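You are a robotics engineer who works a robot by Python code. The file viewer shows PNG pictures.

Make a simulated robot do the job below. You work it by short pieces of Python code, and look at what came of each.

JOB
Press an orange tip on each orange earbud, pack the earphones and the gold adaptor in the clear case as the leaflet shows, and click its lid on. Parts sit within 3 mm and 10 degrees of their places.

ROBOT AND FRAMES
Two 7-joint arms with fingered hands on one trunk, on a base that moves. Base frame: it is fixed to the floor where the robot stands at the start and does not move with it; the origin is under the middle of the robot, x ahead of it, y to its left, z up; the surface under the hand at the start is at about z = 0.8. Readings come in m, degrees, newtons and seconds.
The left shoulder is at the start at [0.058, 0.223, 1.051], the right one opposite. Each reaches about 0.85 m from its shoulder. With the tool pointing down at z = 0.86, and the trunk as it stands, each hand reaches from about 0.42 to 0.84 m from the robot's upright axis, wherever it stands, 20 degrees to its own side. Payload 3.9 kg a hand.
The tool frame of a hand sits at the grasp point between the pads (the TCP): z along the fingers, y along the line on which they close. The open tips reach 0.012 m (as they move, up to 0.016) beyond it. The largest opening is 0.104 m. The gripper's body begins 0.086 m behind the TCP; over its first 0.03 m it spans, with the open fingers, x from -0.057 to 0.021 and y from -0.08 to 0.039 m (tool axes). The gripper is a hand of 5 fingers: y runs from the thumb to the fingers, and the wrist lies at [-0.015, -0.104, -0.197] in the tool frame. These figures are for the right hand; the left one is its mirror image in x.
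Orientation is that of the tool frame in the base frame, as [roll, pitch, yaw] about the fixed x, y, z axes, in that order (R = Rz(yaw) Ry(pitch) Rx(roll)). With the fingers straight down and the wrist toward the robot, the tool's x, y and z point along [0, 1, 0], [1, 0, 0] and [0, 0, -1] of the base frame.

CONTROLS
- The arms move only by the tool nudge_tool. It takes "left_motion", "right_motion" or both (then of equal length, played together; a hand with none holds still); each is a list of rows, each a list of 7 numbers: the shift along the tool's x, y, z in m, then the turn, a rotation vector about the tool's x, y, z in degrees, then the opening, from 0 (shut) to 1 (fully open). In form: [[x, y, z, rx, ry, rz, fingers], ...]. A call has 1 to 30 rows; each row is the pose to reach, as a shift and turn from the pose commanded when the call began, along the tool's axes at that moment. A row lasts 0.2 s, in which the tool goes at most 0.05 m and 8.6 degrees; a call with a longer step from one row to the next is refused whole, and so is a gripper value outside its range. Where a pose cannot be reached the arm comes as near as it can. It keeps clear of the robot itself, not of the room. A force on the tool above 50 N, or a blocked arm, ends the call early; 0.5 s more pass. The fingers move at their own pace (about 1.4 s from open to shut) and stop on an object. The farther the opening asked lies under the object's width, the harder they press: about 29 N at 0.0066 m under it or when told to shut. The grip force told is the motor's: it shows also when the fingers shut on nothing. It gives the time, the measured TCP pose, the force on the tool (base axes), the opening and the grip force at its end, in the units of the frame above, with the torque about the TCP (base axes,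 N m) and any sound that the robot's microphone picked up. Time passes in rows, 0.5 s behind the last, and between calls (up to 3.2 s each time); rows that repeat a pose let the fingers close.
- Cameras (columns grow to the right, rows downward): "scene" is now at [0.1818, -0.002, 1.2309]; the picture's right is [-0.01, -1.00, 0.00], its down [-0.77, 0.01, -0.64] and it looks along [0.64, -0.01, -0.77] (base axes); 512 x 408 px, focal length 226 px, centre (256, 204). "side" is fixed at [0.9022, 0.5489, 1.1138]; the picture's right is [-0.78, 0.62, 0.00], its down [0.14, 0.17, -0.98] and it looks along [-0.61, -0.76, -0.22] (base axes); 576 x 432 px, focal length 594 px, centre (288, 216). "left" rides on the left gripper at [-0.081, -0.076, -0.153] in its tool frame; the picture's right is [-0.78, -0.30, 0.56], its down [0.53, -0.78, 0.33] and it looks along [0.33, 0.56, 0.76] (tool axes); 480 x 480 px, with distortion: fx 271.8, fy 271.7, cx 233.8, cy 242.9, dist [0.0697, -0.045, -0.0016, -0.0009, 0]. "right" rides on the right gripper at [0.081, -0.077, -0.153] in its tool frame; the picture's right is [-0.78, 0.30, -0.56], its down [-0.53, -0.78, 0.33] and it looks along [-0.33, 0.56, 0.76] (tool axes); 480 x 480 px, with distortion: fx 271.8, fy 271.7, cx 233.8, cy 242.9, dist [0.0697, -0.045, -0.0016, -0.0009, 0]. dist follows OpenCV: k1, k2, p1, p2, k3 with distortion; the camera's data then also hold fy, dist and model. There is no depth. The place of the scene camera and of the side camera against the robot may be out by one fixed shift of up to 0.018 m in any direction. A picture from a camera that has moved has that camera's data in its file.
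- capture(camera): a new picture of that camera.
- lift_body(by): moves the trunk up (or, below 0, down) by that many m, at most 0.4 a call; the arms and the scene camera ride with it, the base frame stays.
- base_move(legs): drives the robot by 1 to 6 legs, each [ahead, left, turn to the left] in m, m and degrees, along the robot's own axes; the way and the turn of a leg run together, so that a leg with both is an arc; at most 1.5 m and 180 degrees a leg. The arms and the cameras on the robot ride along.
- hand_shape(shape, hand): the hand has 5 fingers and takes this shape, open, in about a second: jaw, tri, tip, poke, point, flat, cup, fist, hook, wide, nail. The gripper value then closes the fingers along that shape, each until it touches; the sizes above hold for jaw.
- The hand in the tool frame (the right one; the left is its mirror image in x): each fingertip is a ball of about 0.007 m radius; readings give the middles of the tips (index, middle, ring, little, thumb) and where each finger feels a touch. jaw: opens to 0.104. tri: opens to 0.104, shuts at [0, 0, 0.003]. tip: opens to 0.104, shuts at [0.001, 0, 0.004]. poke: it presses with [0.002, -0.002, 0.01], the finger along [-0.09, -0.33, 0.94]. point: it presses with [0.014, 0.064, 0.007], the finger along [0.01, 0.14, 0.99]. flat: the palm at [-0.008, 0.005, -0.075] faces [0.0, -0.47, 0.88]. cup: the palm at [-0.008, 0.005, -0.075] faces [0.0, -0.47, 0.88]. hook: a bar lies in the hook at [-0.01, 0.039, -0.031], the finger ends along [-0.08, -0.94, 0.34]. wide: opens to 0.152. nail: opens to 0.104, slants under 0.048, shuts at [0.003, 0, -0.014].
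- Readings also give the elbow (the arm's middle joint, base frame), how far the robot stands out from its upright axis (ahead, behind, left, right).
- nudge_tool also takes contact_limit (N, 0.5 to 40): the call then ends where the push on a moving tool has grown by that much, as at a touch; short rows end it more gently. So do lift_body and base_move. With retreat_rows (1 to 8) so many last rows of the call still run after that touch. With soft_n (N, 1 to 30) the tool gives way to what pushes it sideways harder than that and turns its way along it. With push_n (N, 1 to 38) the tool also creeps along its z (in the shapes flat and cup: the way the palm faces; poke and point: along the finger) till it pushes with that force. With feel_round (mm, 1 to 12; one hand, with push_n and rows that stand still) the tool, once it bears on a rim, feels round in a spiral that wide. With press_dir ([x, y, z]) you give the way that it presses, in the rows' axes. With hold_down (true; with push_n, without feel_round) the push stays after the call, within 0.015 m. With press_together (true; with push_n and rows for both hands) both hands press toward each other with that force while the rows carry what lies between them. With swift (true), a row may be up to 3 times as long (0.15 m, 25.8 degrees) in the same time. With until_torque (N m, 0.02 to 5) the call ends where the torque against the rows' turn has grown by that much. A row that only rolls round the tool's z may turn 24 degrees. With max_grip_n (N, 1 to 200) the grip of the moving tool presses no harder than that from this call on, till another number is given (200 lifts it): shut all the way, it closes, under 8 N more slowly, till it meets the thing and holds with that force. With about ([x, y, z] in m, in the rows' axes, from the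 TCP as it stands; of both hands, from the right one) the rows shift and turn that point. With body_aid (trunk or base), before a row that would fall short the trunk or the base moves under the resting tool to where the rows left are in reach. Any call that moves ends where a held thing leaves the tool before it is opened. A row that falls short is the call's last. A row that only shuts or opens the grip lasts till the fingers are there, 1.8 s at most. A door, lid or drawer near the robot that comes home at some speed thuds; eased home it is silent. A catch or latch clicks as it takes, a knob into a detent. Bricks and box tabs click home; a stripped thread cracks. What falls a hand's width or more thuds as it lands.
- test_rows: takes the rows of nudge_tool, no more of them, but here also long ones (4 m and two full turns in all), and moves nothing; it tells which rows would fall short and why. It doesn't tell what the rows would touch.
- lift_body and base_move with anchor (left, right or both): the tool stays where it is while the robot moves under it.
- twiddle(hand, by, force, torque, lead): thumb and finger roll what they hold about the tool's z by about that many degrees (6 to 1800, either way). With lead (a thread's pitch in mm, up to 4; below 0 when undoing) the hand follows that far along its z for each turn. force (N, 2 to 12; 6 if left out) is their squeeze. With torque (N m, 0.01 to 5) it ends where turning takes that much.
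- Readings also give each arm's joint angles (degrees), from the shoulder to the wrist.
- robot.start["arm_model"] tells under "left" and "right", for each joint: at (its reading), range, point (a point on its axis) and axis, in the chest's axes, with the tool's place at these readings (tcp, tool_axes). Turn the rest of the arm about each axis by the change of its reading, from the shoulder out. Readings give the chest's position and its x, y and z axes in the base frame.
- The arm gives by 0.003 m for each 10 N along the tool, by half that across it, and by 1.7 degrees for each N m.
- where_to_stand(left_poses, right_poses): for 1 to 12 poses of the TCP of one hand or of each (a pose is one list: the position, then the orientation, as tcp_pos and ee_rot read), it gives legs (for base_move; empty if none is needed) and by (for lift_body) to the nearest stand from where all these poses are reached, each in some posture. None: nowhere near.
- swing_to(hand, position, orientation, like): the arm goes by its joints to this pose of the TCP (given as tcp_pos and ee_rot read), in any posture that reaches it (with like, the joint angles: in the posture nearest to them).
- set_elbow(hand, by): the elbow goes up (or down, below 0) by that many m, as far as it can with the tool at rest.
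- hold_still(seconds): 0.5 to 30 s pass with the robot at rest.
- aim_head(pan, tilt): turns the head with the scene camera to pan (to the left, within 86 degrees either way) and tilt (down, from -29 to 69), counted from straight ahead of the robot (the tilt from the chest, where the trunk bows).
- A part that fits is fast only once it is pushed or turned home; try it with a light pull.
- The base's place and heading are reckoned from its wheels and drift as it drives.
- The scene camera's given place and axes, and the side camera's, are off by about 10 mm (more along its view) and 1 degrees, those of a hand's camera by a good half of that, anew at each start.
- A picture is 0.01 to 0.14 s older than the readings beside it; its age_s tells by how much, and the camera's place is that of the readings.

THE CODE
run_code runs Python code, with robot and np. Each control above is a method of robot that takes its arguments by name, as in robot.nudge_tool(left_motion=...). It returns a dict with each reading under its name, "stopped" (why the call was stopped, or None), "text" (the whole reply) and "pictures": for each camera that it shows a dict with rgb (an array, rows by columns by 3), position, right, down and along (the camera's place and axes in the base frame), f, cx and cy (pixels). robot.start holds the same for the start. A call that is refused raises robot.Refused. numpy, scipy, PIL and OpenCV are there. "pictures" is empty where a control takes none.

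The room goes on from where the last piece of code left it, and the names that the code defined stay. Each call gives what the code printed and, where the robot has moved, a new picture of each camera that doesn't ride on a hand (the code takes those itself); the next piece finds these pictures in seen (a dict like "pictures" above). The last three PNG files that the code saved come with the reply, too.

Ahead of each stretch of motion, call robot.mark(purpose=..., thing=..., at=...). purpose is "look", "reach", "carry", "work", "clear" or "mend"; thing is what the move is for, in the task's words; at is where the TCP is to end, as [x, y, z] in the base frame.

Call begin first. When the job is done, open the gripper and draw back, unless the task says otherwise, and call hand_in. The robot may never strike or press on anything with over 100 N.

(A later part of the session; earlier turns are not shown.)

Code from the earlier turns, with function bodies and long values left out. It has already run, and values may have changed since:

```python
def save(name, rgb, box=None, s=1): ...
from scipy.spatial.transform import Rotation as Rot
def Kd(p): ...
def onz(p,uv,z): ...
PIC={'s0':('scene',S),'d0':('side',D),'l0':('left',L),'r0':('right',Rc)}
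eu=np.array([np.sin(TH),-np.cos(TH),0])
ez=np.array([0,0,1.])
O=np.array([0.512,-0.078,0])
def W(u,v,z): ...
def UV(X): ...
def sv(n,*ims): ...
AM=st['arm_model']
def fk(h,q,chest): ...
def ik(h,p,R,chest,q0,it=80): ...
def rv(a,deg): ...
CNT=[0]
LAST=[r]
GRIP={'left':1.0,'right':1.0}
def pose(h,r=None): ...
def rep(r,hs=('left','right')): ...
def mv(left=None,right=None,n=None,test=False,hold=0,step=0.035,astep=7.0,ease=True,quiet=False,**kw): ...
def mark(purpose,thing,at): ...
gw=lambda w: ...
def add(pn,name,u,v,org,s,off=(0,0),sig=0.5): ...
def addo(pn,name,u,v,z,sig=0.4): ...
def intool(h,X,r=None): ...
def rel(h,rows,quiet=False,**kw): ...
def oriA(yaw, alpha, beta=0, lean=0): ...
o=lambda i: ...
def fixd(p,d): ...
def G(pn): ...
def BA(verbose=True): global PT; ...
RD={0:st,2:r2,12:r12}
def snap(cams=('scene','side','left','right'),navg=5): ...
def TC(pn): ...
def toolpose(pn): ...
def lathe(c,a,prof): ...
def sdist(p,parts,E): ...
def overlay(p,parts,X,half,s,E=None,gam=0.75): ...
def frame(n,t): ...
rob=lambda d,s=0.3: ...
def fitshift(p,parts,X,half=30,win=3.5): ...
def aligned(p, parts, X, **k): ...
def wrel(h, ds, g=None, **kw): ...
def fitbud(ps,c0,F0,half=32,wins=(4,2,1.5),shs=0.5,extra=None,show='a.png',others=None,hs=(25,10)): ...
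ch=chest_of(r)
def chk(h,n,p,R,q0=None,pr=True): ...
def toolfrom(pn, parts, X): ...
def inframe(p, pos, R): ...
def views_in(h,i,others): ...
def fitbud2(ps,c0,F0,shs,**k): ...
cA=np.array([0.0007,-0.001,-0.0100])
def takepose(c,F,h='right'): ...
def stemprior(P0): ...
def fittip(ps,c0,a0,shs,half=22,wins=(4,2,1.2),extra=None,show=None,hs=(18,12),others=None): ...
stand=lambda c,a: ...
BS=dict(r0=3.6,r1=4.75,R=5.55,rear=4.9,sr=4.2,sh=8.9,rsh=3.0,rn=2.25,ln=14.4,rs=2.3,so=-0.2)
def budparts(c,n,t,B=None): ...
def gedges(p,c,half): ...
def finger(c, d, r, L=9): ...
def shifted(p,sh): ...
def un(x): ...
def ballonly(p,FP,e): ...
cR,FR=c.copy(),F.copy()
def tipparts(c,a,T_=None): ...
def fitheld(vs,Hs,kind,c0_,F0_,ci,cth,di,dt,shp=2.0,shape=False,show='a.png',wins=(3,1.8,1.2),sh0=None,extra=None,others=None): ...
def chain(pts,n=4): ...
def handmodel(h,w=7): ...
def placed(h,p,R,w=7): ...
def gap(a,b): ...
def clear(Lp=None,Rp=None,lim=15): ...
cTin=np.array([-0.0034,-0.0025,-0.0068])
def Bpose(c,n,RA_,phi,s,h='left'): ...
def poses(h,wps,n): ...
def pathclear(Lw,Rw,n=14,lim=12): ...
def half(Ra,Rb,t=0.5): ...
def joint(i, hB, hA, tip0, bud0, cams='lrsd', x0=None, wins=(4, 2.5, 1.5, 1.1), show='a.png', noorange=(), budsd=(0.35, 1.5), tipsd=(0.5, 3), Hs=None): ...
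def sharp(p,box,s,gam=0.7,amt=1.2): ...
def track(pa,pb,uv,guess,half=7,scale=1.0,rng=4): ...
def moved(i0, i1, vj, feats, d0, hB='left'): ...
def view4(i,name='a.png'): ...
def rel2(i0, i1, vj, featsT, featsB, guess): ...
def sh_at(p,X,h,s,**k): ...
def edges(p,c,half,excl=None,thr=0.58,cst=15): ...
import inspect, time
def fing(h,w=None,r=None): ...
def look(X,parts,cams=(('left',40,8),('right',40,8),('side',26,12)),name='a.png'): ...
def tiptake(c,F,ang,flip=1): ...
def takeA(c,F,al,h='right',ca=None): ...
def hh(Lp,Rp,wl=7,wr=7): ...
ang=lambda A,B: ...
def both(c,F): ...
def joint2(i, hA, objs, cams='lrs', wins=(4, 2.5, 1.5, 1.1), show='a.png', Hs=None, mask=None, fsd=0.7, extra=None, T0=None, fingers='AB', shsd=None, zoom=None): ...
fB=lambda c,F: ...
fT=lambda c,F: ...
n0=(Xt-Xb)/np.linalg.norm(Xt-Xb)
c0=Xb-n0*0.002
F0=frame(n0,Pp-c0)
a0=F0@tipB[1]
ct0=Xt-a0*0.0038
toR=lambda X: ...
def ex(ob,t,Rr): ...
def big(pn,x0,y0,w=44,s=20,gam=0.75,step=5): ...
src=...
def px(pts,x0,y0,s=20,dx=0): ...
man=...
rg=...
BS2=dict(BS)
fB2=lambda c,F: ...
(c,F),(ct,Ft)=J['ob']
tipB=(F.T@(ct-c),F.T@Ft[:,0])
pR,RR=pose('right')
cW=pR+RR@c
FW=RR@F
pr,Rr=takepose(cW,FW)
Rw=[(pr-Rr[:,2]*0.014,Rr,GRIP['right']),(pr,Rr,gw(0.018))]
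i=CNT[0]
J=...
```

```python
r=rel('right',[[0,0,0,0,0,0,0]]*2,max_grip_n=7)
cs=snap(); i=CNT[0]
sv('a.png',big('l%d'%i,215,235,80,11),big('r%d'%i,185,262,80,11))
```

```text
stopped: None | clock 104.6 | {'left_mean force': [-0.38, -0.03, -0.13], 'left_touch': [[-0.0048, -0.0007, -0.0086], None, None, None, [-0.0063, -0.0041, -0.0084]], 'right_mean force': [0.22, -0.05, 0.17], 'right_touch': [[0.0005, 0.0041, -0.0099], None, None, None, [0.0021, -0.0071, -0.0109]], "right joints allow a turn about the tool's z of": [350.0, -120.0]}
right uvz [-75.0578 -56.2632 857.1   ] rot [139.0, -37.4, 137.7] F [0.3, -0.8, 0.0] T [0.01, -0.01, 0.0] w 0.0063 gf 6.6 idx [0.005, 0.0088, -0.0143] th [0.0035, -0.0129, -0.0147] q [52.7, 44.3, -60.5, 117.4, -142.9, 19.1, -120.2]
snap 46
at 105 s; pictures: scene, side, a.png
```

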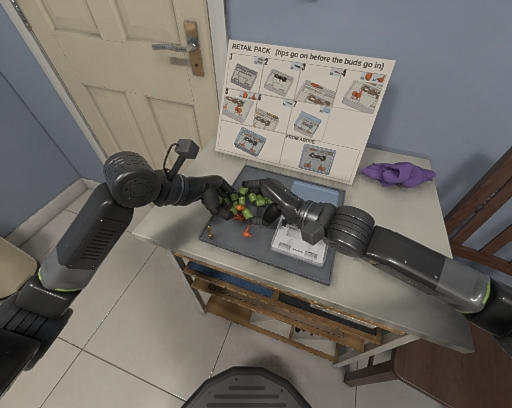

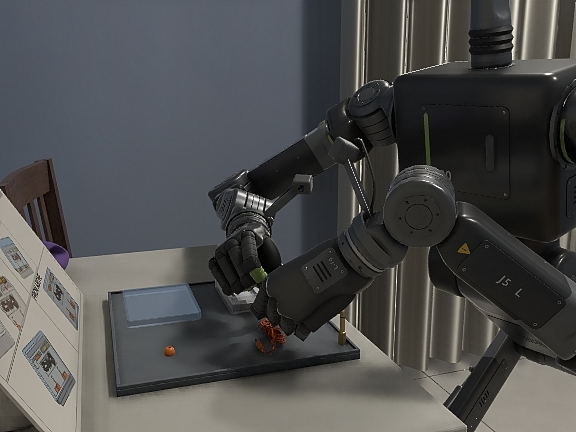

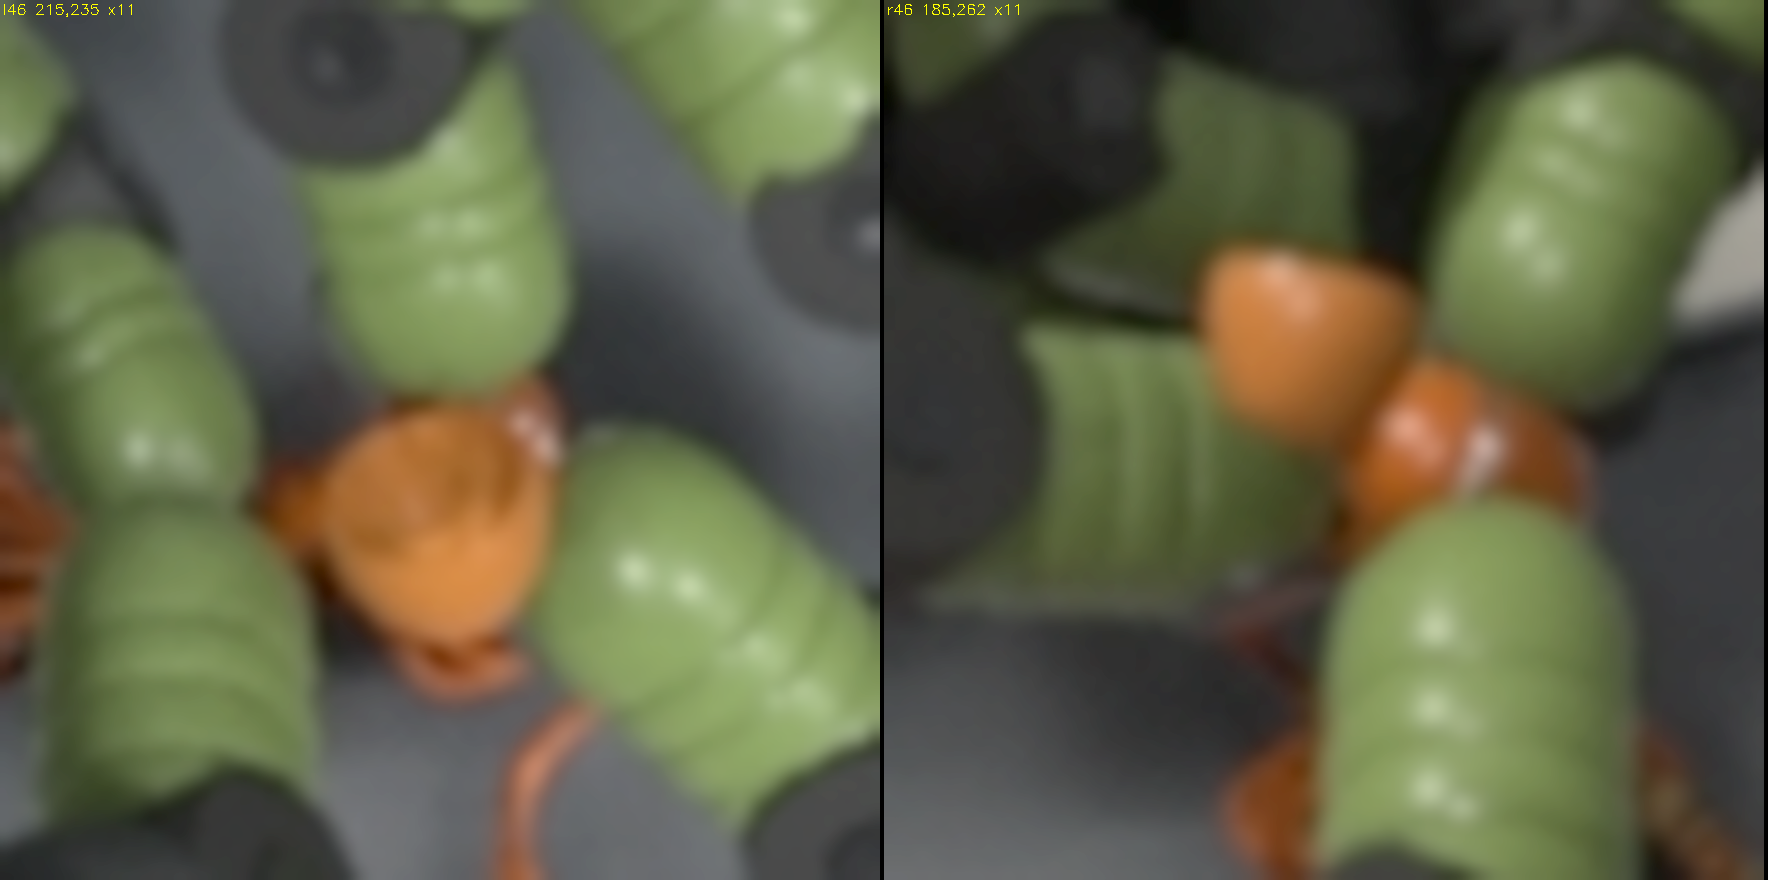

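```python
FA0=np.array([[1,0,0],[0,0,1],[0,-1,0.]]).T
def tiptake2(c,F,res,gam,flip=1,tb=None,dep=0.0032):
    tb=tb or tipB; n=F[:,0]; a=F@tb[1]; ct=c+F@tb[0]+a*0.004
    y=np.cross(a,n); y/=np.linalg.norm(y); y=rv(a,gam)@y; m=np.cross(y,a); m*=np.sign(m@n)
    d=a*np.cos(np.radians(res))+m*np.sin(np.radians(res)); z=-d; y=y*flip
    R=np.array([np.cross(y,z),y,z]).T
    return ct-R@(cTin+[0,0,-dep]),R
def budballs(c,F): return np.array([[*(c+F[:,0]*s/1000),r/1000] for s,r in ((0,5.3),(3,6),(6,4.5),(9,3))]+[[*(c+F[:,1]*s/1000),0.002] for s in (6,10,14,18,22,26)])
A=(np.zeros(3),np.eye(3))
for res in (0,15,30,45):
    for gam in (-30,-15,0,15,30):
        out=[]
        for fl in (1,-1):
            B=tiptake2(cR,FA0,res,gam,fl); M=placed('left',*B,9)
            out.append((float(hh(B,A,9,7)[0][0]),hh(B,A,9,7)[0][1],float(hh(B,A,18,7)[0][0]),round(float(min(gap(M[k],budballs(cR,FA0)) for k in ('index','thumb'))),1)))
        print(res,gam,out)
```

```text
0 -30 [(-10.4, 'Lthumb-Rthumb', -9.6, -5.5), (-16.7, 'Lcurl-Rthumb', -16.7, -2.5)]
0 -15 [(-15.9, 'Lthumb-Rthumb', -15.6, -3.0), (-13.7, 'Lindex-Rthumb', -14.1, 0.0)]
0 0 [(-14.8, 'Lthumb-Rthumb', -16.4, -0.9), (-11.3, 'Lindex-Rthumb', -11.6, 2.0)]
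0 15 [(-6.9, 'Lthumb-Rthumb', -6.5, 0.6), (-1.1, 'Lindex-Rthumb', -0.4, -1.5)]
0 30 [(0.3, 'Lcurl-Rthumb', 0.3, -0.6), (4.0, 'Lindex-Rthumb', 5.8, -3.5)]
15 -30 [(-13.4, 'Lthumb-Rthumb', -12.3, -4.2), (-11.6, 'Lcurl-Rthumb', -11.6, -1.6)]
15 -15 [(-16.6, 'Lthumb-Rthumb', -18.9, -1.9), (-14.9, 'Lindex-Rthumb', -15.4, 0.7)]
15 0 [(-9.6, 'Lthumb-Rthumb', -10.5, -0.0), (-6.5, 'Lindex-Rthumb', -6.6, 2.5)]
15 15 [(-1.3, 'Lthumb-Rthumb', -0.4, 1.2), (2.2, 'Lindex-Rthumb', 3.3, 1.2)]
15 30 [(1.8, 'Lcurl-Rthumb', 1.8, -0.1), (5.0, 'Lindex-Rthumb', 6.7, -2.5)]
30 -30 [(-19.5, 'Lthumb-Rthumb', -18.3, -2.9), (-16.6, 'Lindex-Rthumb', -17.3, -0.8)]
30 -15 [(-12.5, 'Lthumb-Rthumb', -14.2, -0.9), (-11.5, 'Lindex-Rthumb', -11.8, 1.4)]
30 0 [(-3.7, 'Lthumb-Rthumb', -4.4, 0.7), (-1.3, 'Lindex-Rthumb', -1.4, 3.0)]
30 15 [(0.9, 'Lthumb-Rthumb', 1.7, 1.9), (3.2, 'Lindex-Rthumb', 4.3, 3.0)]
30 30 [(3.1, 'Lcurl-Rthumb', 3.1, 0.7), (6.0, 'Lindex-Rthumb', 7.6, -0.0)]
45 -30 [(-15.4, 'Lthumb-Rthumb', -17.5, -1.8), (-15.7, 'Lindex-Rthumb', -16.3, 0.0)]
45 -15 [(-7.1, 'Lthumb-Rthumb', -8.1, 0.1), (-6.5, 'Lindex-Rthumb', -6.8, 2.0)]
45 0 [(-1.1, 'Lthumb-Rthumb', -0.4, 1.4), (1.5, 'Lindex-Rthumb', 1.8, 3.4)]
45 15 [(2.4, 'Lthumb-Rthumb', 3.1, 2.5), (4.2, 'Lindex-Rthumb', 5.2, 3.8)]
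45 30 [(4.9, 'Lthumb-Rthumb', 6.3, 1.6), (6.9, 'Lindex-Rthumb', 8.5, 2.1)]
at 105 s; pictures: none, as the robot has not moved
```

```python
pR,RR=pose('right'); pL,RL=pose('left'); q0L=LAST[0]['left_joint angles']; q0R=LAST[0]['right_joint angles']
cS3=W(-.070,-.054,.866)
def envclear(Lp,Rp):
    c=[v for k,v in clear(Lp,Rp,60) if 'tray' in k or 'adap' in k]
    for h,P_ in (('left',Lp),('right',Rp)):
        M=np.vstack(list(placed(h,*P_).values())); U=UV(M[:,:3]); k=(U[:,0]>0.013-M[:,3])&(U[:,0]<0.125+M[:,3])&(U[:,1]>-0.104-M[:,3])&(U[:,1]<-0.018+M[:,3])
        if k.any(): c.append(((M[k,2]-M[k,3]).min()-0.833)*1000)
        c.append((0.166-(U[:,1]+M[:,3]).max())*1000)
    return min(c+[60])
rng=np.random.default_rng(0); res_=[]
t0=time.time()
for fl,rs,gm in ((1,40,27),(-1,30,25)):
    Brel=tiptake2(cR,FA0,rs,gm,fl)
    cand=[]
    for k in range(3000):
        RA_=Rot.from_rotvec(rng.normal(size=3)*0.9).as_matrix()@RR
        RB_=RA_@Brel[1]
        if RA_[2,2]>-0.15 or RB_[2,2]>-0.1: continue
        cand.append((ang(RR,RA_)+ang(RL,RB_),RA_))
    cand.sort(key=lambda x:x[0]); cnt=0
    for cost,RA_ in cand[:400]:
        pA=cS3-RA_@cR; B=(pA+RA_@Brel[0],RA_@Brel[1]); e=envclear(B,(pA,RA_))
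        if e<8: continue
        a=ik('left',*B,ch,q0L,40); b=ik('right',pA,RA_,ch,q0R,40)
        if min(a[3],b[3])<15 or a[1]>0.002 or b[1]>0.002: continue
        res_.append((fl,cost,RA_,B)); cnt+=1
        print(fl,'turn R %d L %d'%(ang(RR,RA_),ang(RL,B[1])),'env %d'%e,'m %d %d'%(a[3],b[3]),'zA',np.round(UV(RA_[:,2]+O),2),'xA',np.round(UV(RA_[:,0]+O),2),'zB',np.round(UV(B[1][:,2]+O),2),'yB',np.round(UV(B[1][:,1]+O),2))
        if cnt>7: break
print(time.time()-t0)
```

```text
1 turn R 100 L 75 env 12 m 27 18 zA [-0.79  0.14 -0.6 ] xA [-0.3   0.76  0.58] zB [ 0.98  0.11 -0.16] yB [-0.17  0.11 -0.98]
1 turn R 99 L 84 env 10 m 27 19 zA [-0.77 -0.   -0.64] xA [-0.41  0.77  0.49] zB [ 0.97  0.21 -0.13] yB [-0.14 -0.   -0.99]
-1 turn R 133 L 54 env 9 m 40 23 zA [-0.68 -0.66 -0.32] xA [-0.61  0.75 -0.25] zB [ 0.83  0.31 -0.47] yB [0.06 0.78 0.62]
-1 turn R 132 L 67 env 12 m 40 30 zA [-0.86 -0.39 -0.32] xA [-0.38  0.92 -0.1 ] zB [ 0.85  0.12 -0.52] yB [0.33 0.64 0.69]
-1 turn R 167 L 58 env 10 m 34 25 zA [-0.92 -0.3  -0.25] xA [-0.1   0.79 -0.6 ] zB [ 0.87 -0.35 -0.34] yB [0.46 0.82 0.34]
11.437209844589233
at 105 s; pictures: none, as the robot has not moved
```

```python
cS3=W(-.070,-.054,.868)
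Brel=tiptake2(cR,FA0,45,25,1); Rb0=res_[0][2]; out=[]
for k in range(260):
    RA_=Rot.from_rotvec(rng.normal(size=3)*0.3).as_matrix()@Rb0
    pA=cS3-RA_@cR; B=(pA+RA_@Brel[0],RA_@Brel[1]); e=envclear(B,(pA,RA_))
    if e<12: continue
    a=ik('left',*B,ch,q0L,40); b=ik('right',pA,RA_,ch,q0R,40)
    if a[1]>0.002 or b[1]>0.002: continue
    out.append((min(e,25)+min(a[3],b[3],28)-0.12*(ang(RR,RA_)+ang(RL,B[1])),RA_,B,e,a,b))
out.sort(key=lambda x:-x[0])
for sc,RA_,B,e,a,b in out[:8]:
    print('turn R %d L %d'%(ang(RR,RA_),ang(RL,B[1])),'env %d'%e,'m %d %d'%(a[3],b[3]),'zA',np.round(UV(RA_[:,2]+O),2),'xA',np.round(UV(RA_[:,0]+O),2),'zB',np.round(UV(B[1][:,2]+O),2),'yB',np.round(UV(B[1][:,1]+O),2),np.round(a[0]),np.round(b[0]))
```

```text
turn R 99 L 81 env 14 m 24 22 zA [-0.81 -0.05 -0.58] xA [-0.4   0.77  0.49] zB [ 0.96  0.14 -0.23] yB [-0.23 -0.02 -0.97] [ 65.  26. -45.  93.  89. -90. 132.] [  74.   28.  -64.  119. -130.   92.  -21.]
turn R 101 L 83 env 13 m 24 23 zA [-0.82 -0.08 -0.57] xA [-0.4   0.79  0.46] zB [ 0.96  0.14 -0.24] yB [-0.24 -0.06 -0.97] [ 67.  26. -47.  92.  91. -91. 133.] [  74.   28.  -63.  118. -127.   92.  -22.]
turn R 89 L 77 env 14 m 30 20 zA [-0.75  0.03 -0.66] xA [-0.5   0.64  0.59] zB [ 0.97  0.24 -0.1 ] yB [-0.14  0.17 -0.98] [ 53.  26. -33. 101.  81. -84. 127.] [  79.   27.  -73.  121. -137.   95.  -23.]
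turn R 88 L 72 env 12 m 29 19 zA [-0.81  0.06 -0.59] xA [-0.42  0.63  0.65] zB [ 0.96  0.22 -0.18] yB [-0.23  0.19 -0.96] [ 56.  26. -36. 102.  79. -86. 127.] [  74.   28.  -70.  124. -143.   93.  -21.]
turn R 97 L 71 env 15 m 27 18 zA [-0.78  0.15 -0.61] xA [-0.33  0.73  0.6 ] zB [ 0.98  0.06 -0.17] yB [-0.18  0.17 -0.97] [ 62.  27. -42.  93.  89. -87. 119.] [  82.   25.  -77.  122. -138.   97.   -8.]
turn R 104 L 83 env 14 m 23 21 zA [-0.8  -0.05 -0.59] xA [-0.37  0.82  0.43] zB [ 0.97  0.09 -0.22] yB [-0.22 -0.07 -0.97] [ 68.  26. -48.  89.  94. -91. 130.] [  76.   27.  -65.  117. -126.   93.  -18.]
turn R 109 L 78 env 15 m 21 19 zA [-0.82  0.07 -0.57] xA [-0.24  0.86  0.45] zB [ 0.97 -0.05 -0.25] yB [-0.25 -0.03 -0.97] [ 74.  25. -54.  83.  98. -93. 121.] [  77.   26.  -67.  119. -129.   96.   -7.]
turn R 106 L 70 env 16 m 23 17 zA [-0.79  0.21 -0.57] xA [-0.18  0.81  0.55] zB [ 0.97 -0.1  -0.23] yB [-0.22  0.12 -0.97] [ 71.  25. -52.  85.  96. -91. 113.] [  82.   24.  -77.  121. -136.   98.    3.]
at 105 s; pictures: none, as the robot has not moved
```

```python
RA3=out[2][1]; pA3=cS3-RA3@cR; pB3,RB3=out[2][2]
mark('mend','left earbud',pL-RL[:,2]*0.03)
g=gw(0.012)
r=rel('left',[[0,0,0,0,0,0,g],[0.001,0,-0.006,0,0,0,g],[0.004,0,-0.018,0,0,0,g],[0.008,0,-0.03,0,0,0,g]]); rep(r,['right'])
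cs=snap(); i=CNT[0]
pR,RR=pose('right'); c=pR+RR@cR; F=RR@FA0
look(c+F[:,0]*0.007,budparts(c,F[:,0],F[:,1],BS2)+tipparts(c+F@tipB[0],F@tipB[1])+fing('left')+fing('right'),cams=(('left',40,8),('right',40,8),('scene',20,16)))
```

```text
stopped: None | clock 106.4 | {'right_touch': [[0.0014, 0.0037, -0.0103], None, None, None, [0.0004, -0.0068, -0.0109]], "left joints allow a turn about the tool's z of": [200.0, -160.0]}
left uvz [-103.4293  -60.6767  857.7   ] rot [-162.7, 43.2, 93.9] F [1.1, 0.0, 0.2] T [-0.01, -0.02, -0.02] w 0.0116 gf 0.1 idx [-0.0034, 0.0127, -0.0125] th [-0.0015, -0.0135, -0.0153] q [48.2, 27.5, -28.7, 112.6, 60.1, -81.7, 60.4]
stopped: None | clock 106.4 | {'right_touch': [[0.0014, 0.0037, -0.0103], None, None, None, [0.0004, -0.0068, -0.0109]], "left joints allow a turn about the tool's z of": [200.0, -160.0]}
right uvz [-75.3384 -56.3692 857.    ] rot [139.0, -37.4, 137.7] F [0.3, 0.5, 0.5] T [0.01, 0.04, 0.02] w 0.0063 gf 7.1 idx [0.005, 0.0088, -0.0143] th [0.0035, -0.0129, -0.0147] q [52.7, 44.3, -60.5, 117.4, -142.9, 19.1, -120.2]
snap 47
at 106 s; pictures: scene, side, a.png
```

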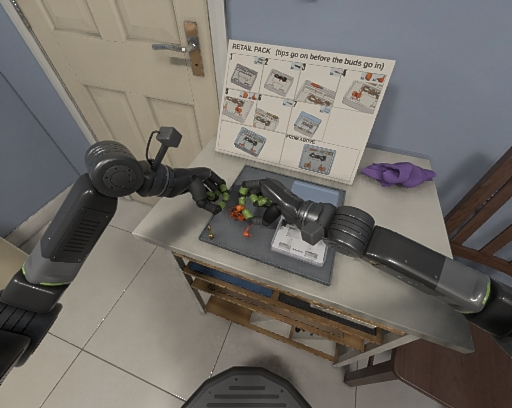

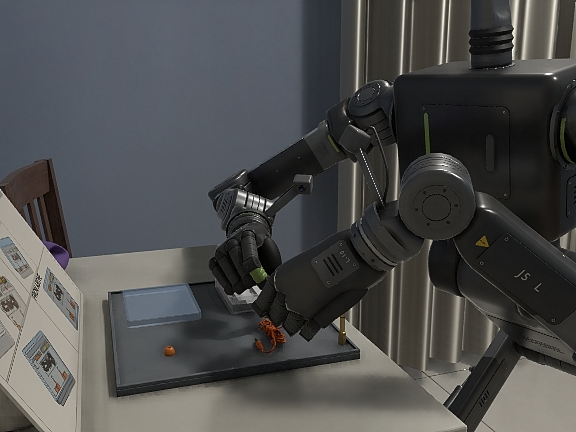

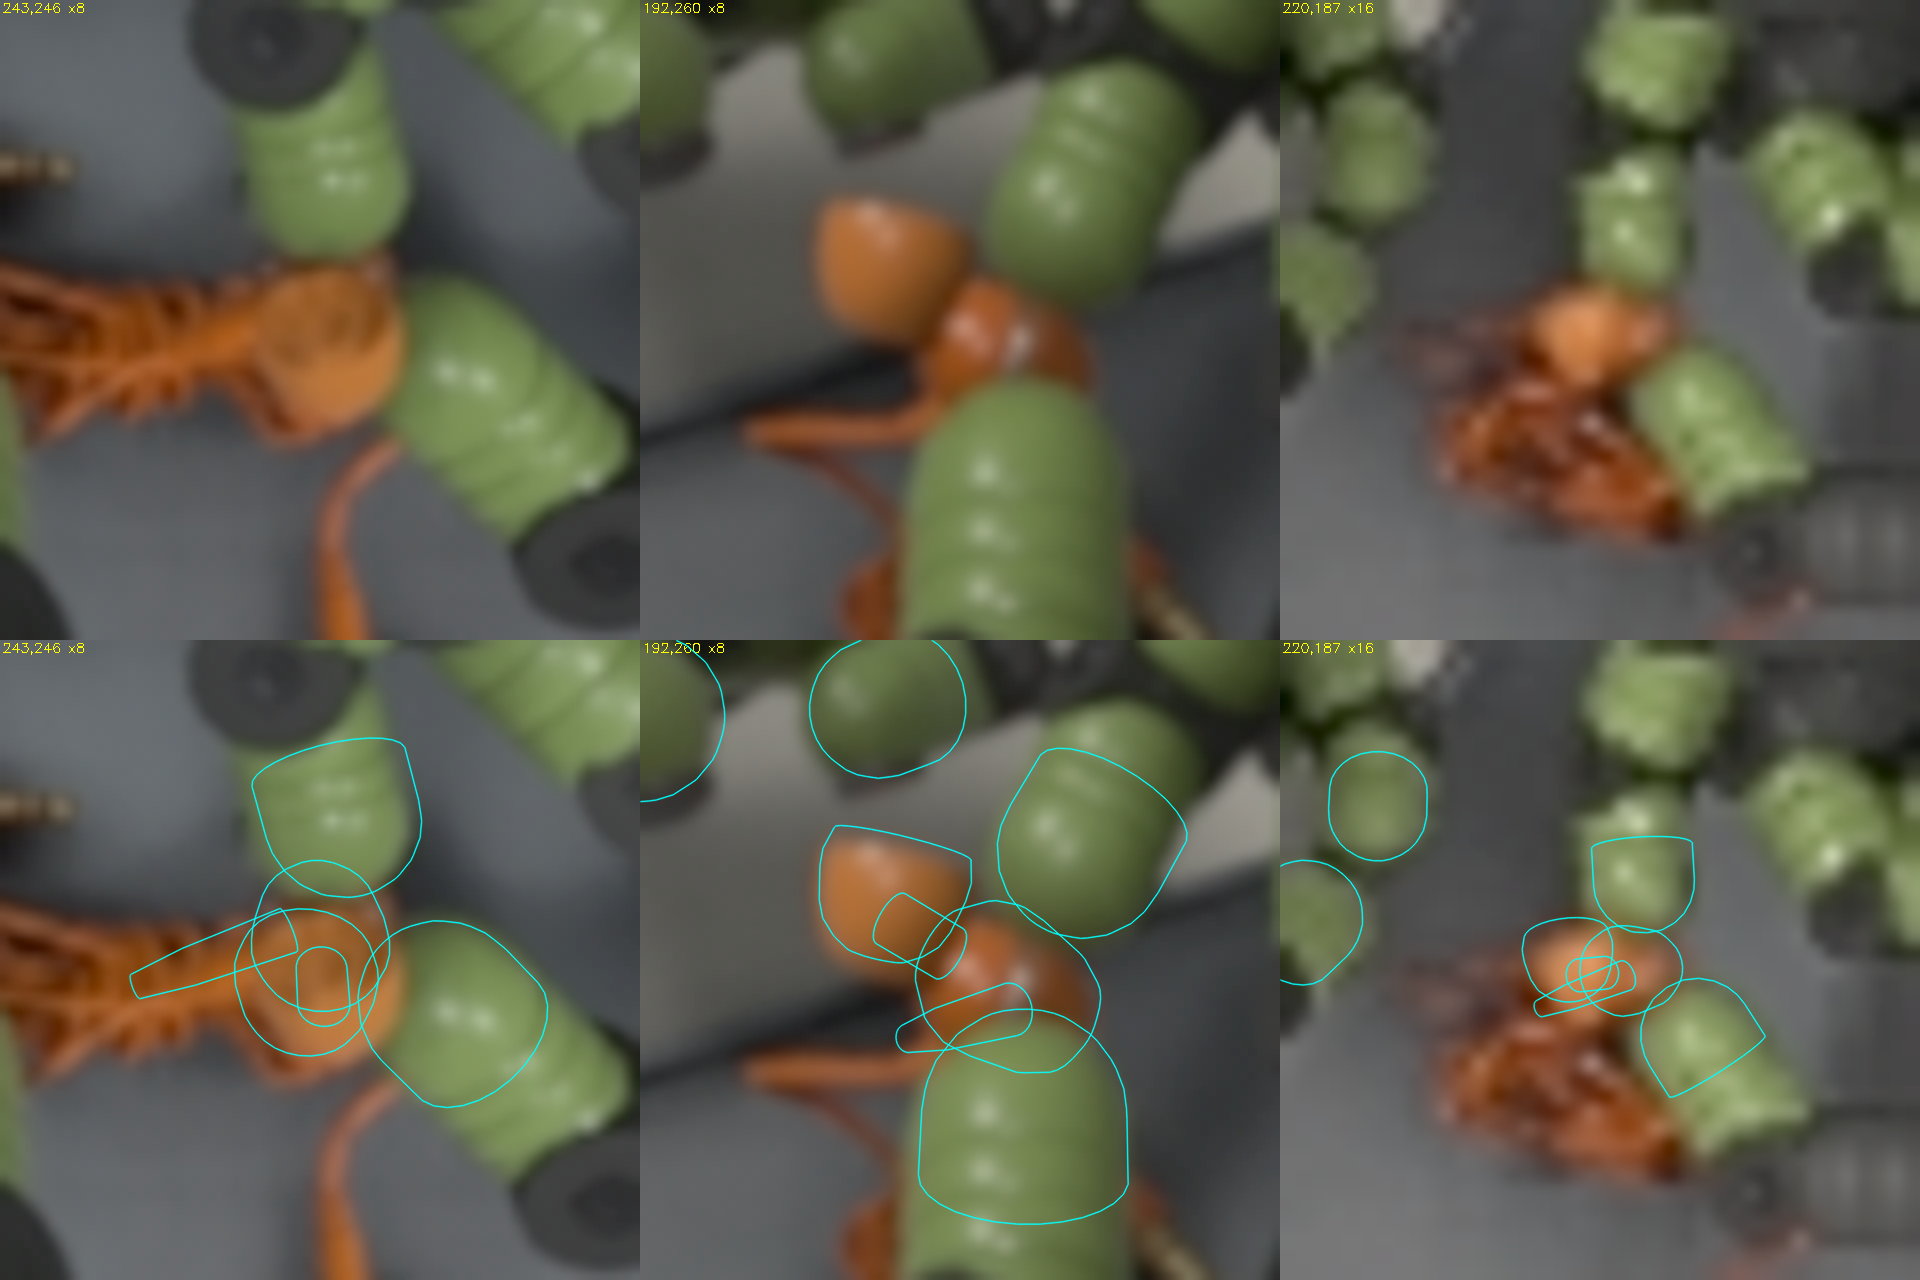

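```python
cR2=np.array([0.0012,-0.002,-0.0098])
pA3=cS3-RA3@cR2; pL,RL=pose('left')
cnow=pR+RR@cR2; Rm=half(RR,RA3); Rw=[((cnow+cS3)/2-Rm@cR2,Rm,0),(pA3,RA3,0)]
pso=pB3-RB3[:,2]*0.026; RmL=half(RL,RB3)
Lw=[((pL+pso)/2-eu*0.006+ez*0.006,RmL,gw(0.017)),(pso,RB3,gw(0.02))]
pathclear(Lw,Rw,lim=20); t=mv(Lw,Rw,test=True)
```

```text
clearance {'Lcurl-tray': (17, 11), 'Lindex-tray': (17, 13), 'Lcurl-adaptor': (15, 13), 'Lthumb-Rthumb': (17, 13)}
16 every row is in reach
left fingertips at the last pose, as now bent (base frame): [[0.505, 0.041, 0.863], [0.495, 0.075, 0.88], [0.479, 0.086, 0.881], [0.469, 0.093, 0.88], [0.499, 0.041, 0.889]]
right fingertips at the last pose, as now bent (base frame): [[0.493, -0.002, 0.868], [0.465, -0.027, 0.895], [0.448, -0.035, 0.891], [0.437, -0.042, 0.888], [0.48, 0.012, 0.878]]
at 106 s; pictures: scene, side
```

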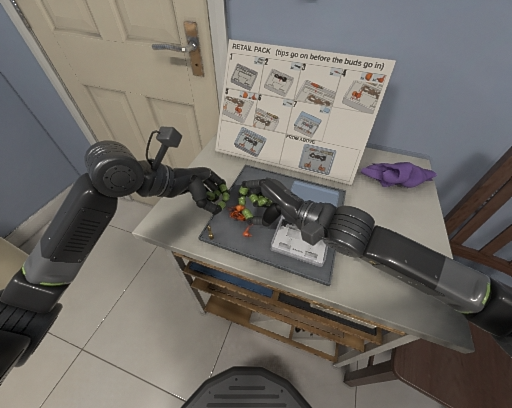

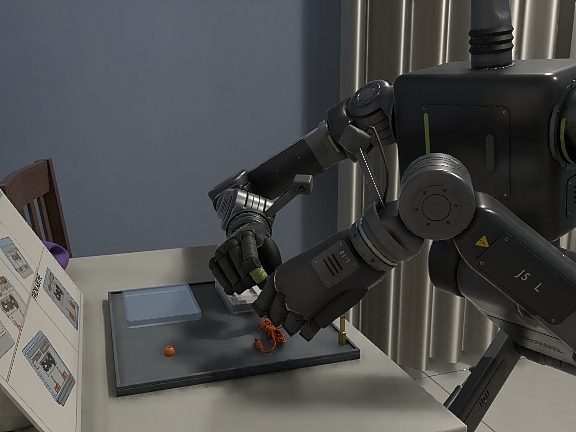

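```python
mark('mend','orange tip',pB3)
r=mv(Lw,Rw)
cs=snap(); i=CNT[0]
pR,RR=pose('right'); c=pR+RR@cR2; F=RR@FA0
look(c+F[:,0]*0.010,budparts(c,F[:,0],F[:,1],BS2)+tipparts(c+F@tipB[0],F@tipB[1])+fing('left')+fing('right'),cams=(('left',40,8),('right',40,8),('scene',20,16)))
```

```text
stopped: stopped in row 4 (right hand): the arm was blocked (forearm on something outside); the commanded pose is now the measured one | clock 107.6 | {'right_touch': [[0.0029, 0.0043, -0.0108], None, None, None, [0.0006, -0.0075, -0.0105]], "left joints allow a turn about the tool's z of": [200.0, -150.0], "right joints allow a turn about the tool's z of": [340.0, -120.0], 'the right forearm leant on something, up to 17 N': '', 'stops so far': 1, 'stopped in row 4 (right hand)': 'the arm was blocked (forearm on something outside); the commanded pose is now the measured one'}
left uvz [-105.9425  -61.9471  861.    ] rot [-153.1, 44.2, 104.2] F [-0.1, -0.4, -0.1] T [0.0, 0.03, 0.02] w 0.0141 gf 0.0 idx [-0.0024, 0.014, -0.0135] th [-0.0024, -0.015, -0.0147] q [48.8, 26.7, -27.6, 110.8, 62.2, -84.6, 66.1]
right uvz [-73.9771 -53.1823 858.    ] rot [143.2, -42.3, 128.5] F [0.2, -0.2, -0.3] T [-0.03, 0.0, 0.01] w 0.0063 gf 6.4 idx [0.005, 0.0088, -0.0143] th [0.0035, -0.0129, -0.0147] q [46.0, 41.0, -52.5, 120.6, -149.4, 29.5, -112.4]
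snap 48
at 108 s; pictures: scene, side, a.png
```

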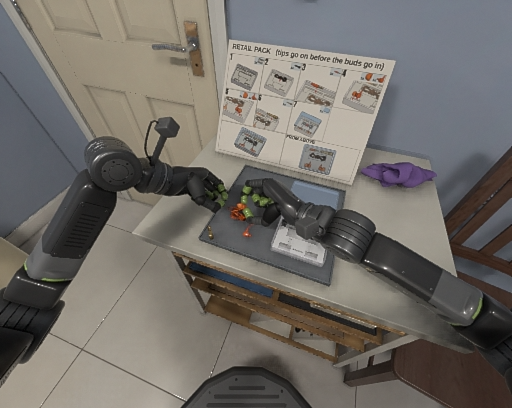

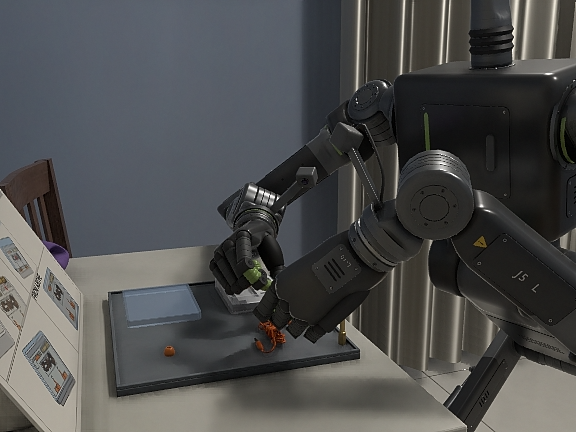

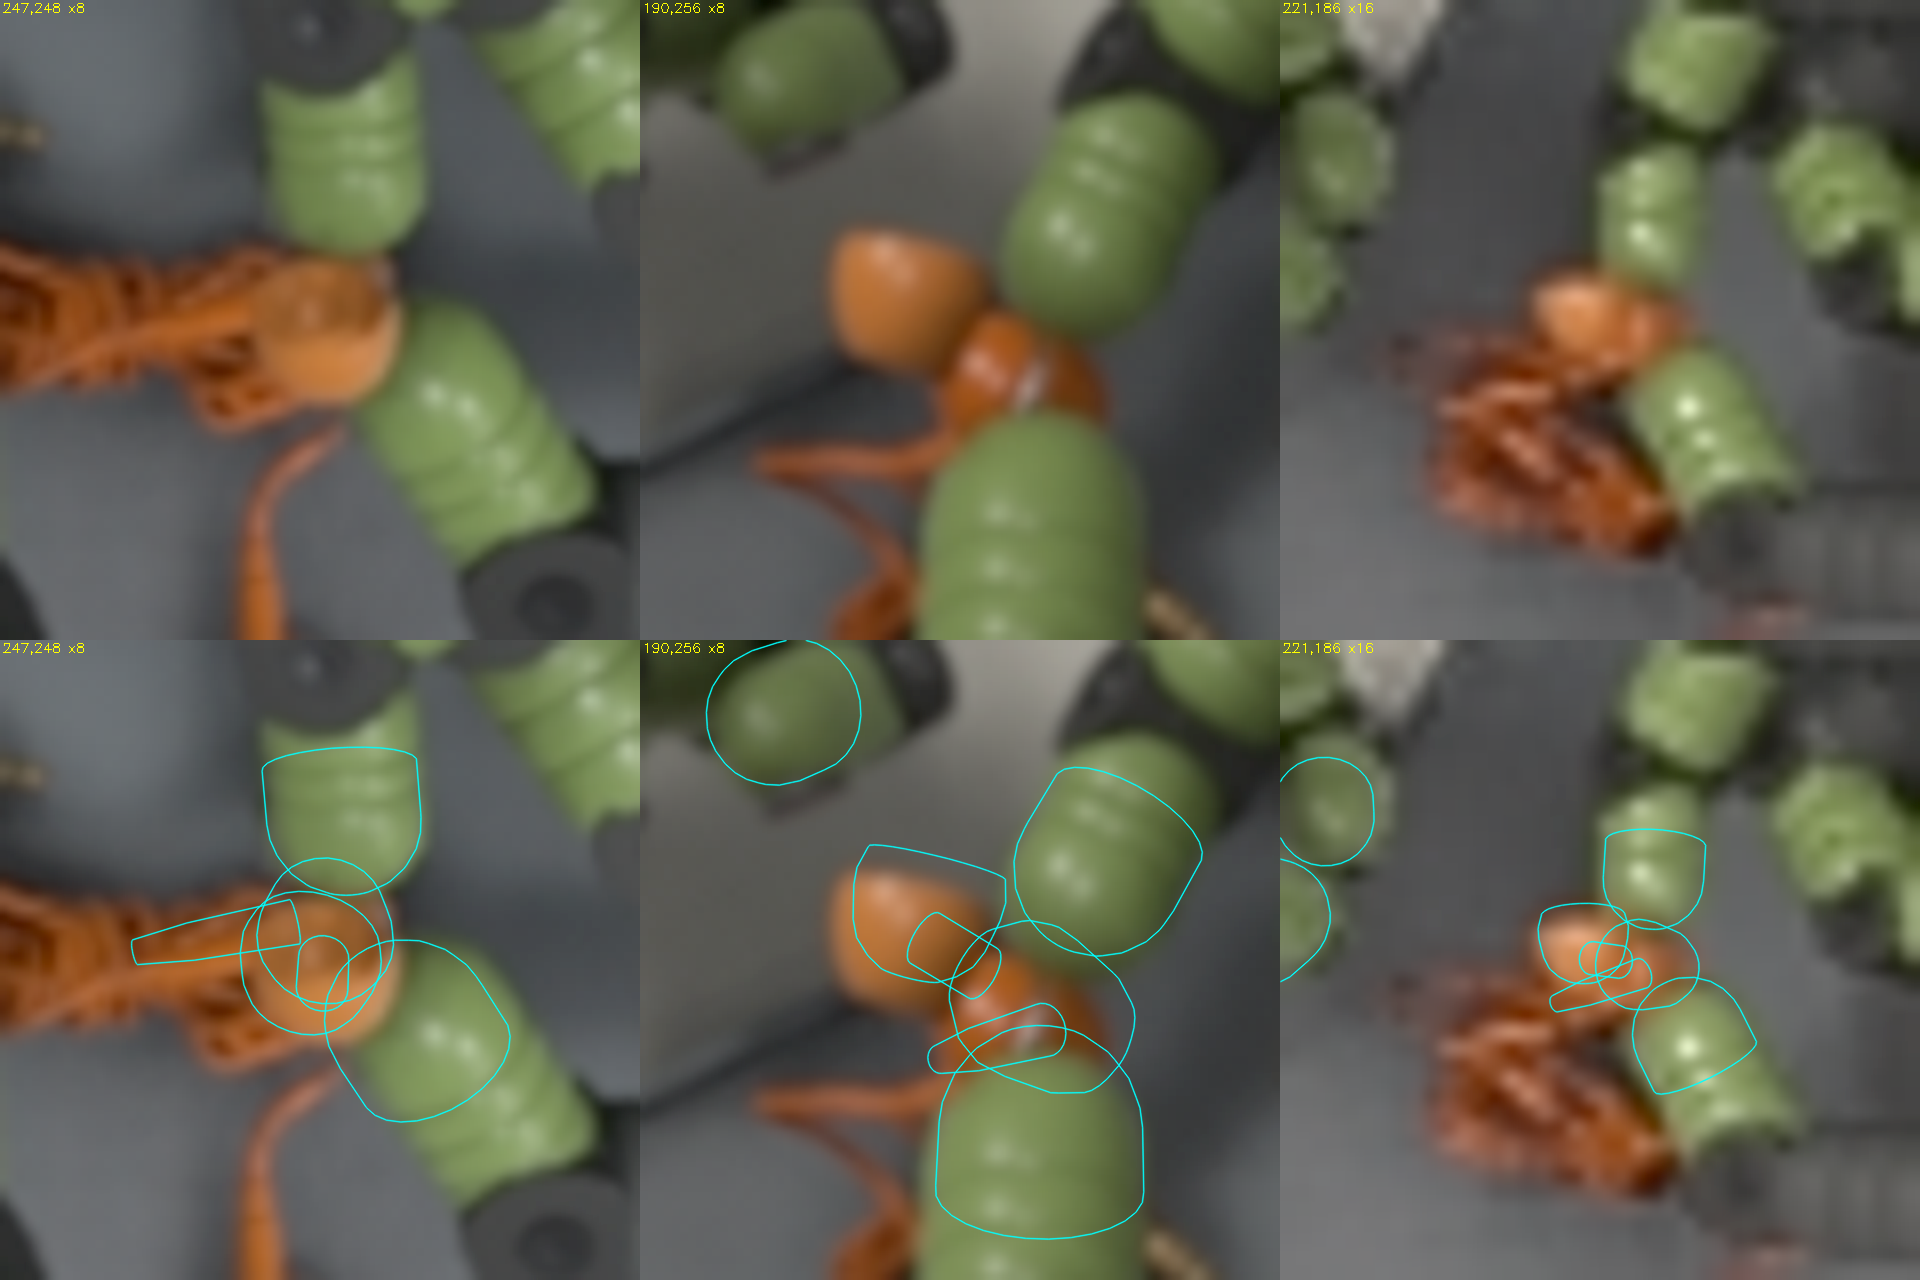

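```python
r=LAST[0]
print(r['text'])
for h in ('left','right'):
    pp,RR_,Ps,As=fk(h,np.array(r[h+'_joint angles']),ch); print(h,'elbow',r[h+'_elbow'],UV(r[h+'_elbow'])*1000,'wrist',Ps[5],UV(Ps[5])*1000, 'fk tcp err',(pp-pose(h)[0])*1000)
for k in (44,45,47): print(k,RD[k]['right_elbow'],RD[k]['left_elbow'])
save('a.png',PIC['s48'][1]['rgb'],None,3)
# table corners from the scene camera
for uv in ((133,236),(474,352),(430,152)): print(uv,UV(onz(cs['scene'],uv,0.80))*1000,onz(cs['scene'],uv,0.80))
```

```text
clock: 107.6
left_tcp_pos: [0.4915, 0.043, 0.861]
left_ee_rot: [-153.1, 44.2, 104.2]
left_wrist_force: [-0.1, -0.4, -0.1]
left_wrist_torque: [0.0, 0.03, 0.02]
left_grip_width: 0.0141
left_grasp_force: 0.0
left_shape: nail
left_fingertips: [[-0.0024, 0.014, -0.0135], [0.0087, -0.0034, -0.0477], [0.0248, -0.0071, -0.056], [0.0362, -0.0074, -0.0619], [-0.0024, -0.015, -0.0147]]
left_joint angles: [48.8, 26.7, -27.6, 110.8, 62.2, -84.6, 66.1]
left_elbow: [0.259, 0.3615, 0.8333]
right_tcp_pos: [0.4884, 0.01, 0.858]
right_ee_rot: [143.2, -42.3, 128.5]
right_wrist_force: [0.2, -0.2, -0.3]
right_wrist_torque: [-0.03, 0.0, 0.01]
right_grip_width: 0.0063
right_grasp_force: 6.4
right_shape: nail
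right_fingertips: [[0.005, 0.0088, -0.0143], [-0.008, -0.0034, -0.0579], [-0.0247, -0.0051, -0.065], [-0.0368, -0.0052, -0.0706], [0.0035, -0.0129, -0.0147]]
right_touch: [[0.0029, 0.0043, -0.0108], -, -, -, [0.0006, -0.0075, -0.0105]]
right_joint angles: [46.0, 41.0, -52.5, 120.6, -149.4, 29.5, -112.4]
right_elbow: [0.2198, -0.4258, 0.8521]
left joints allow a turn about the tool's z of: [200.0, -150.0]
right joints allow a turn about the tool's z of: [340.0, -120.0]
the right forearm leant on something, up to 17 N
trunk travel left (down, up): [-0.176, 0.215]
robot x, y, heading: [0.0001, 0.0013, -0.2]
stands out: [0.559, 0.423, 0.437, 0.503]
chest position: [0.0197, -0.0005, 1.0581]
chest axes: [[0.986, 0.0001, -0.1666], [-0.0002, 1.0, -0.0002], [0.1666, 0.0002, 0.986]]
head pan, tilt: [-0.6, 40.6]
stops so far: 1
stopped in row 4 (right hand): the arm was blocked (forearm on something outside); the commanded pose is now the measured one
left elbow [0.259, 0.3615, 0.8333] [-321.6985 -392.0195  833.3   ] wrist [0.4463 0.2039 1.009 ] [-240.4674 -161.0818 1008.9694] fk tcp err [-0.6456  0.361  -1.3238]
right elbow [0.2198, -0.4258, 0.8521] [ 428.6328 -150.3982  852.1   ] wrist [ 0.3754 -0.173   0.9191] [137.1061 -94.2037 919.0744] fk tcp err [-1.8951  1.3249  0.0805]
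44 [0.2411, -0.4532, 0.9137] [0.2523, 0.3534, 0.8246]
45 [0.2347, -0.4348, 0.8784] [0.2523, 0.3534, 0.8246]
47 [0.2328, -0.4398, 0.8784] [0.2564, 0.3649, 0.8323]
(133, 236) [-288.1935 -179.2258  800.    ] [0.4462 0.2549 0.8   ]
(474, 352) [ 389.6267 -158.0944  800.    ] [ 0.2264 -0.3866  0.8   ]
(430, 152) [383.9551 424.5019 800.    ] [ 0.7734 -0.5872  0.8   ]
at 108 s; pictures: a.png
```

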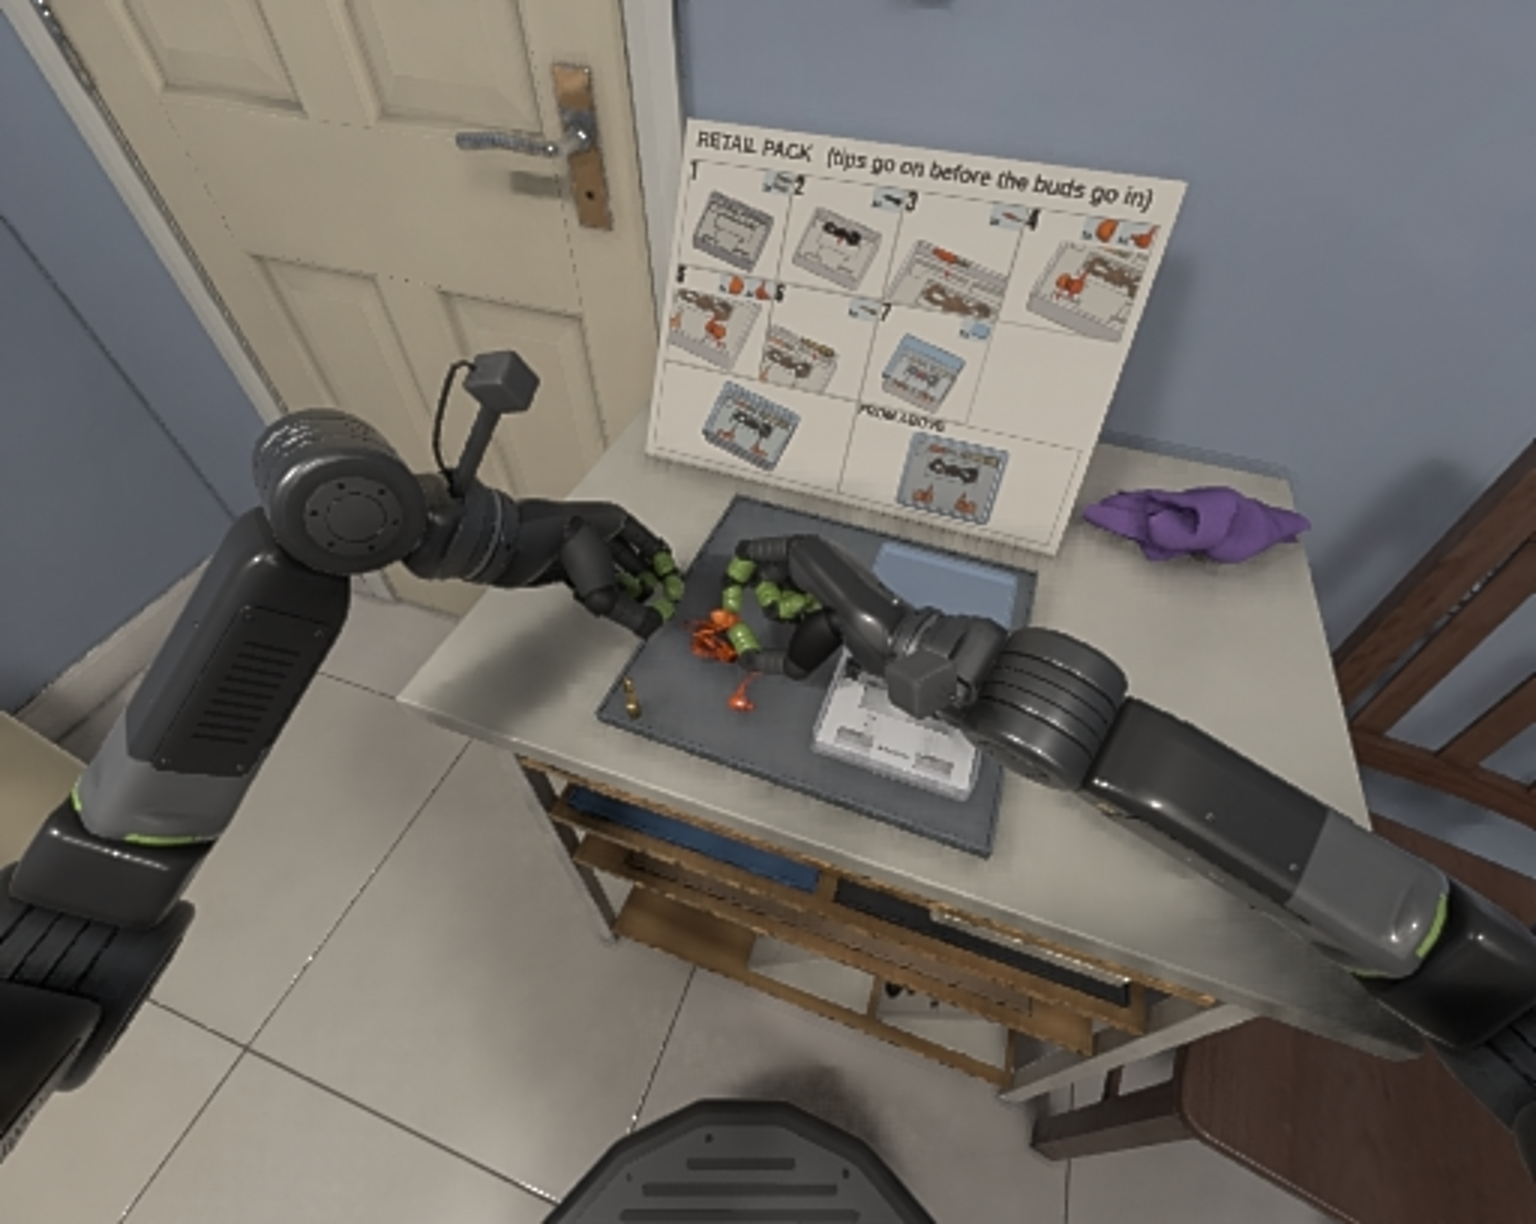

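```python
print([RD[k]['robot x, y, heading'] for k in (40,44,47,48)], [RD[k]['chest position'] for k in (40,44,47,48)], ch)
print(AM['right']['range'])
def ikz(h,p,R,q0,zel,it=60):
    q=np.array(q0,float); rg=np.array(AM[h]['range'])
    for k in range(it):
        pp,RR_,Ps,As=fk(h,q,ch); E=Ps[3]
        e=np.r_[p-pp,0.2*Rot.from_matrix(R@RR_.T).as_rotvec(),0.3*(zel-E[2])]
        Je=np.cross(As,E-Ps)[:,2]*(np.arange(7)<3)
        J=np.vstack([np.cross(As,pp-Ps).T,0.2*As.T,0.3*Je])
        dq=J.T@np.linalg.solve(J@J.T+1e-5*np.eye(7),e); dq*=min(1,0.2/max(np.abs(dq).max(),1e-9)); q=q+np.degrees(dq)
    pp,RR_,Ps,As=fk(h,q,ch); return q,np.minimum(q-rg[:,0],rg[:,1]-q).min(),Ps,np.linalg.norm(p-pp)
pR,RR=pose('right'); q=np.array(LAST[0]['right_joint angles'])
print(fk('right',q,ch)[2][3])
for z in (0.86,0.9,0.94,0.98,1.02):
    q,m,Ps,e=ikz('right',pR,RR,q,z); print(z,np.round(q),round(m),np.round(Ps[3],3),round(e,4))
    q2=q.copy(); s=''
    for t in (0.25,0.5,0.75,1):
        Rt=half(RR,RA3,t); q2,m,Ps,e=ikz('right',cS3-Rt@cR2,Rt,q2,z+0.05*t); s+=' %s m%d'%(np.round(q2[4:]).astype(int),m)
    print('     ',s)
```

```text
[[-0.0, 0.0014, -0.2], [-0.0, 0.0014, -0.2], [-0.0, 0.0014, -0.2], [0.0001, 0.0013, -0.2]] [[0.0204, 0.0001, 1.0582], [0.0197, -0.001, 1.058], [0.0197, -0.0006, 1.058], [0.0197, -0.0005, 1.0581]] (array([0.0206, 0.001 , 1.0574]), array([[ 0.9856,  0.    ,  0.1689],
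       [-0.0002,  1.    ,  0.0015],
       [-0.1689, -0.0015,  0.9856]]))
[[-66.0, 170.0], [-23.0, 147.0], [-147.0, 147.0], [2.0, 144.0], [-164.0, 164.0], [-115.0, 115.0], [-172.0, 172.0]]
[ 0.2206 -0.4247  0.8522]
0.86 [  48.   42.  -55.  120. -151.   28. -110.] 13 [ 0.224 -0.429  0.86 ] 0.0
       [-164   49  -79] m0 [-162   69  -60] m1 [-154   87  -44] m10 [-143  101  -30] m14
0.9 [  58.   46.  -68.  120. -163.   24.  -90.] 1 [ 0.243 -0.446  0.9  ] 0.0
       [-168   46  -67] m-4 [-162   67  -51] m2 [-151   83  -37] m13 [-138   95  -23] m20
0.94 [  70.   48.  -82.  120. -179.   23.  -69.] -15 [ 0.261 -0.453  0.94 ] 0.0
       [-173   45  -55] m-8 [-162   64  -42] m1 [-148   79  -30] m15 [-133   89  -17] m22
0.98 [  82.   49.  -96.  120. -194.   24.  -48.] -30 [ 0.278 -0.454  0.98 ] 0.0
       [-177   44  -43] m-13 [-163   62  -34] m1 [-147   75  -23] m17 [-130   83  -12] m22
1.02 [  93.   47. -110.  120. -207.   27.  -29.] -43 [ 0.294 -0.447  1.02 ] 0.0
       [-182   44  -31] m-18 [-164   59  -25] m0 [-145   70  -16] m17 [-127   77   -7] m22
at 108 s; pictures: none, as the robot has not moved
```

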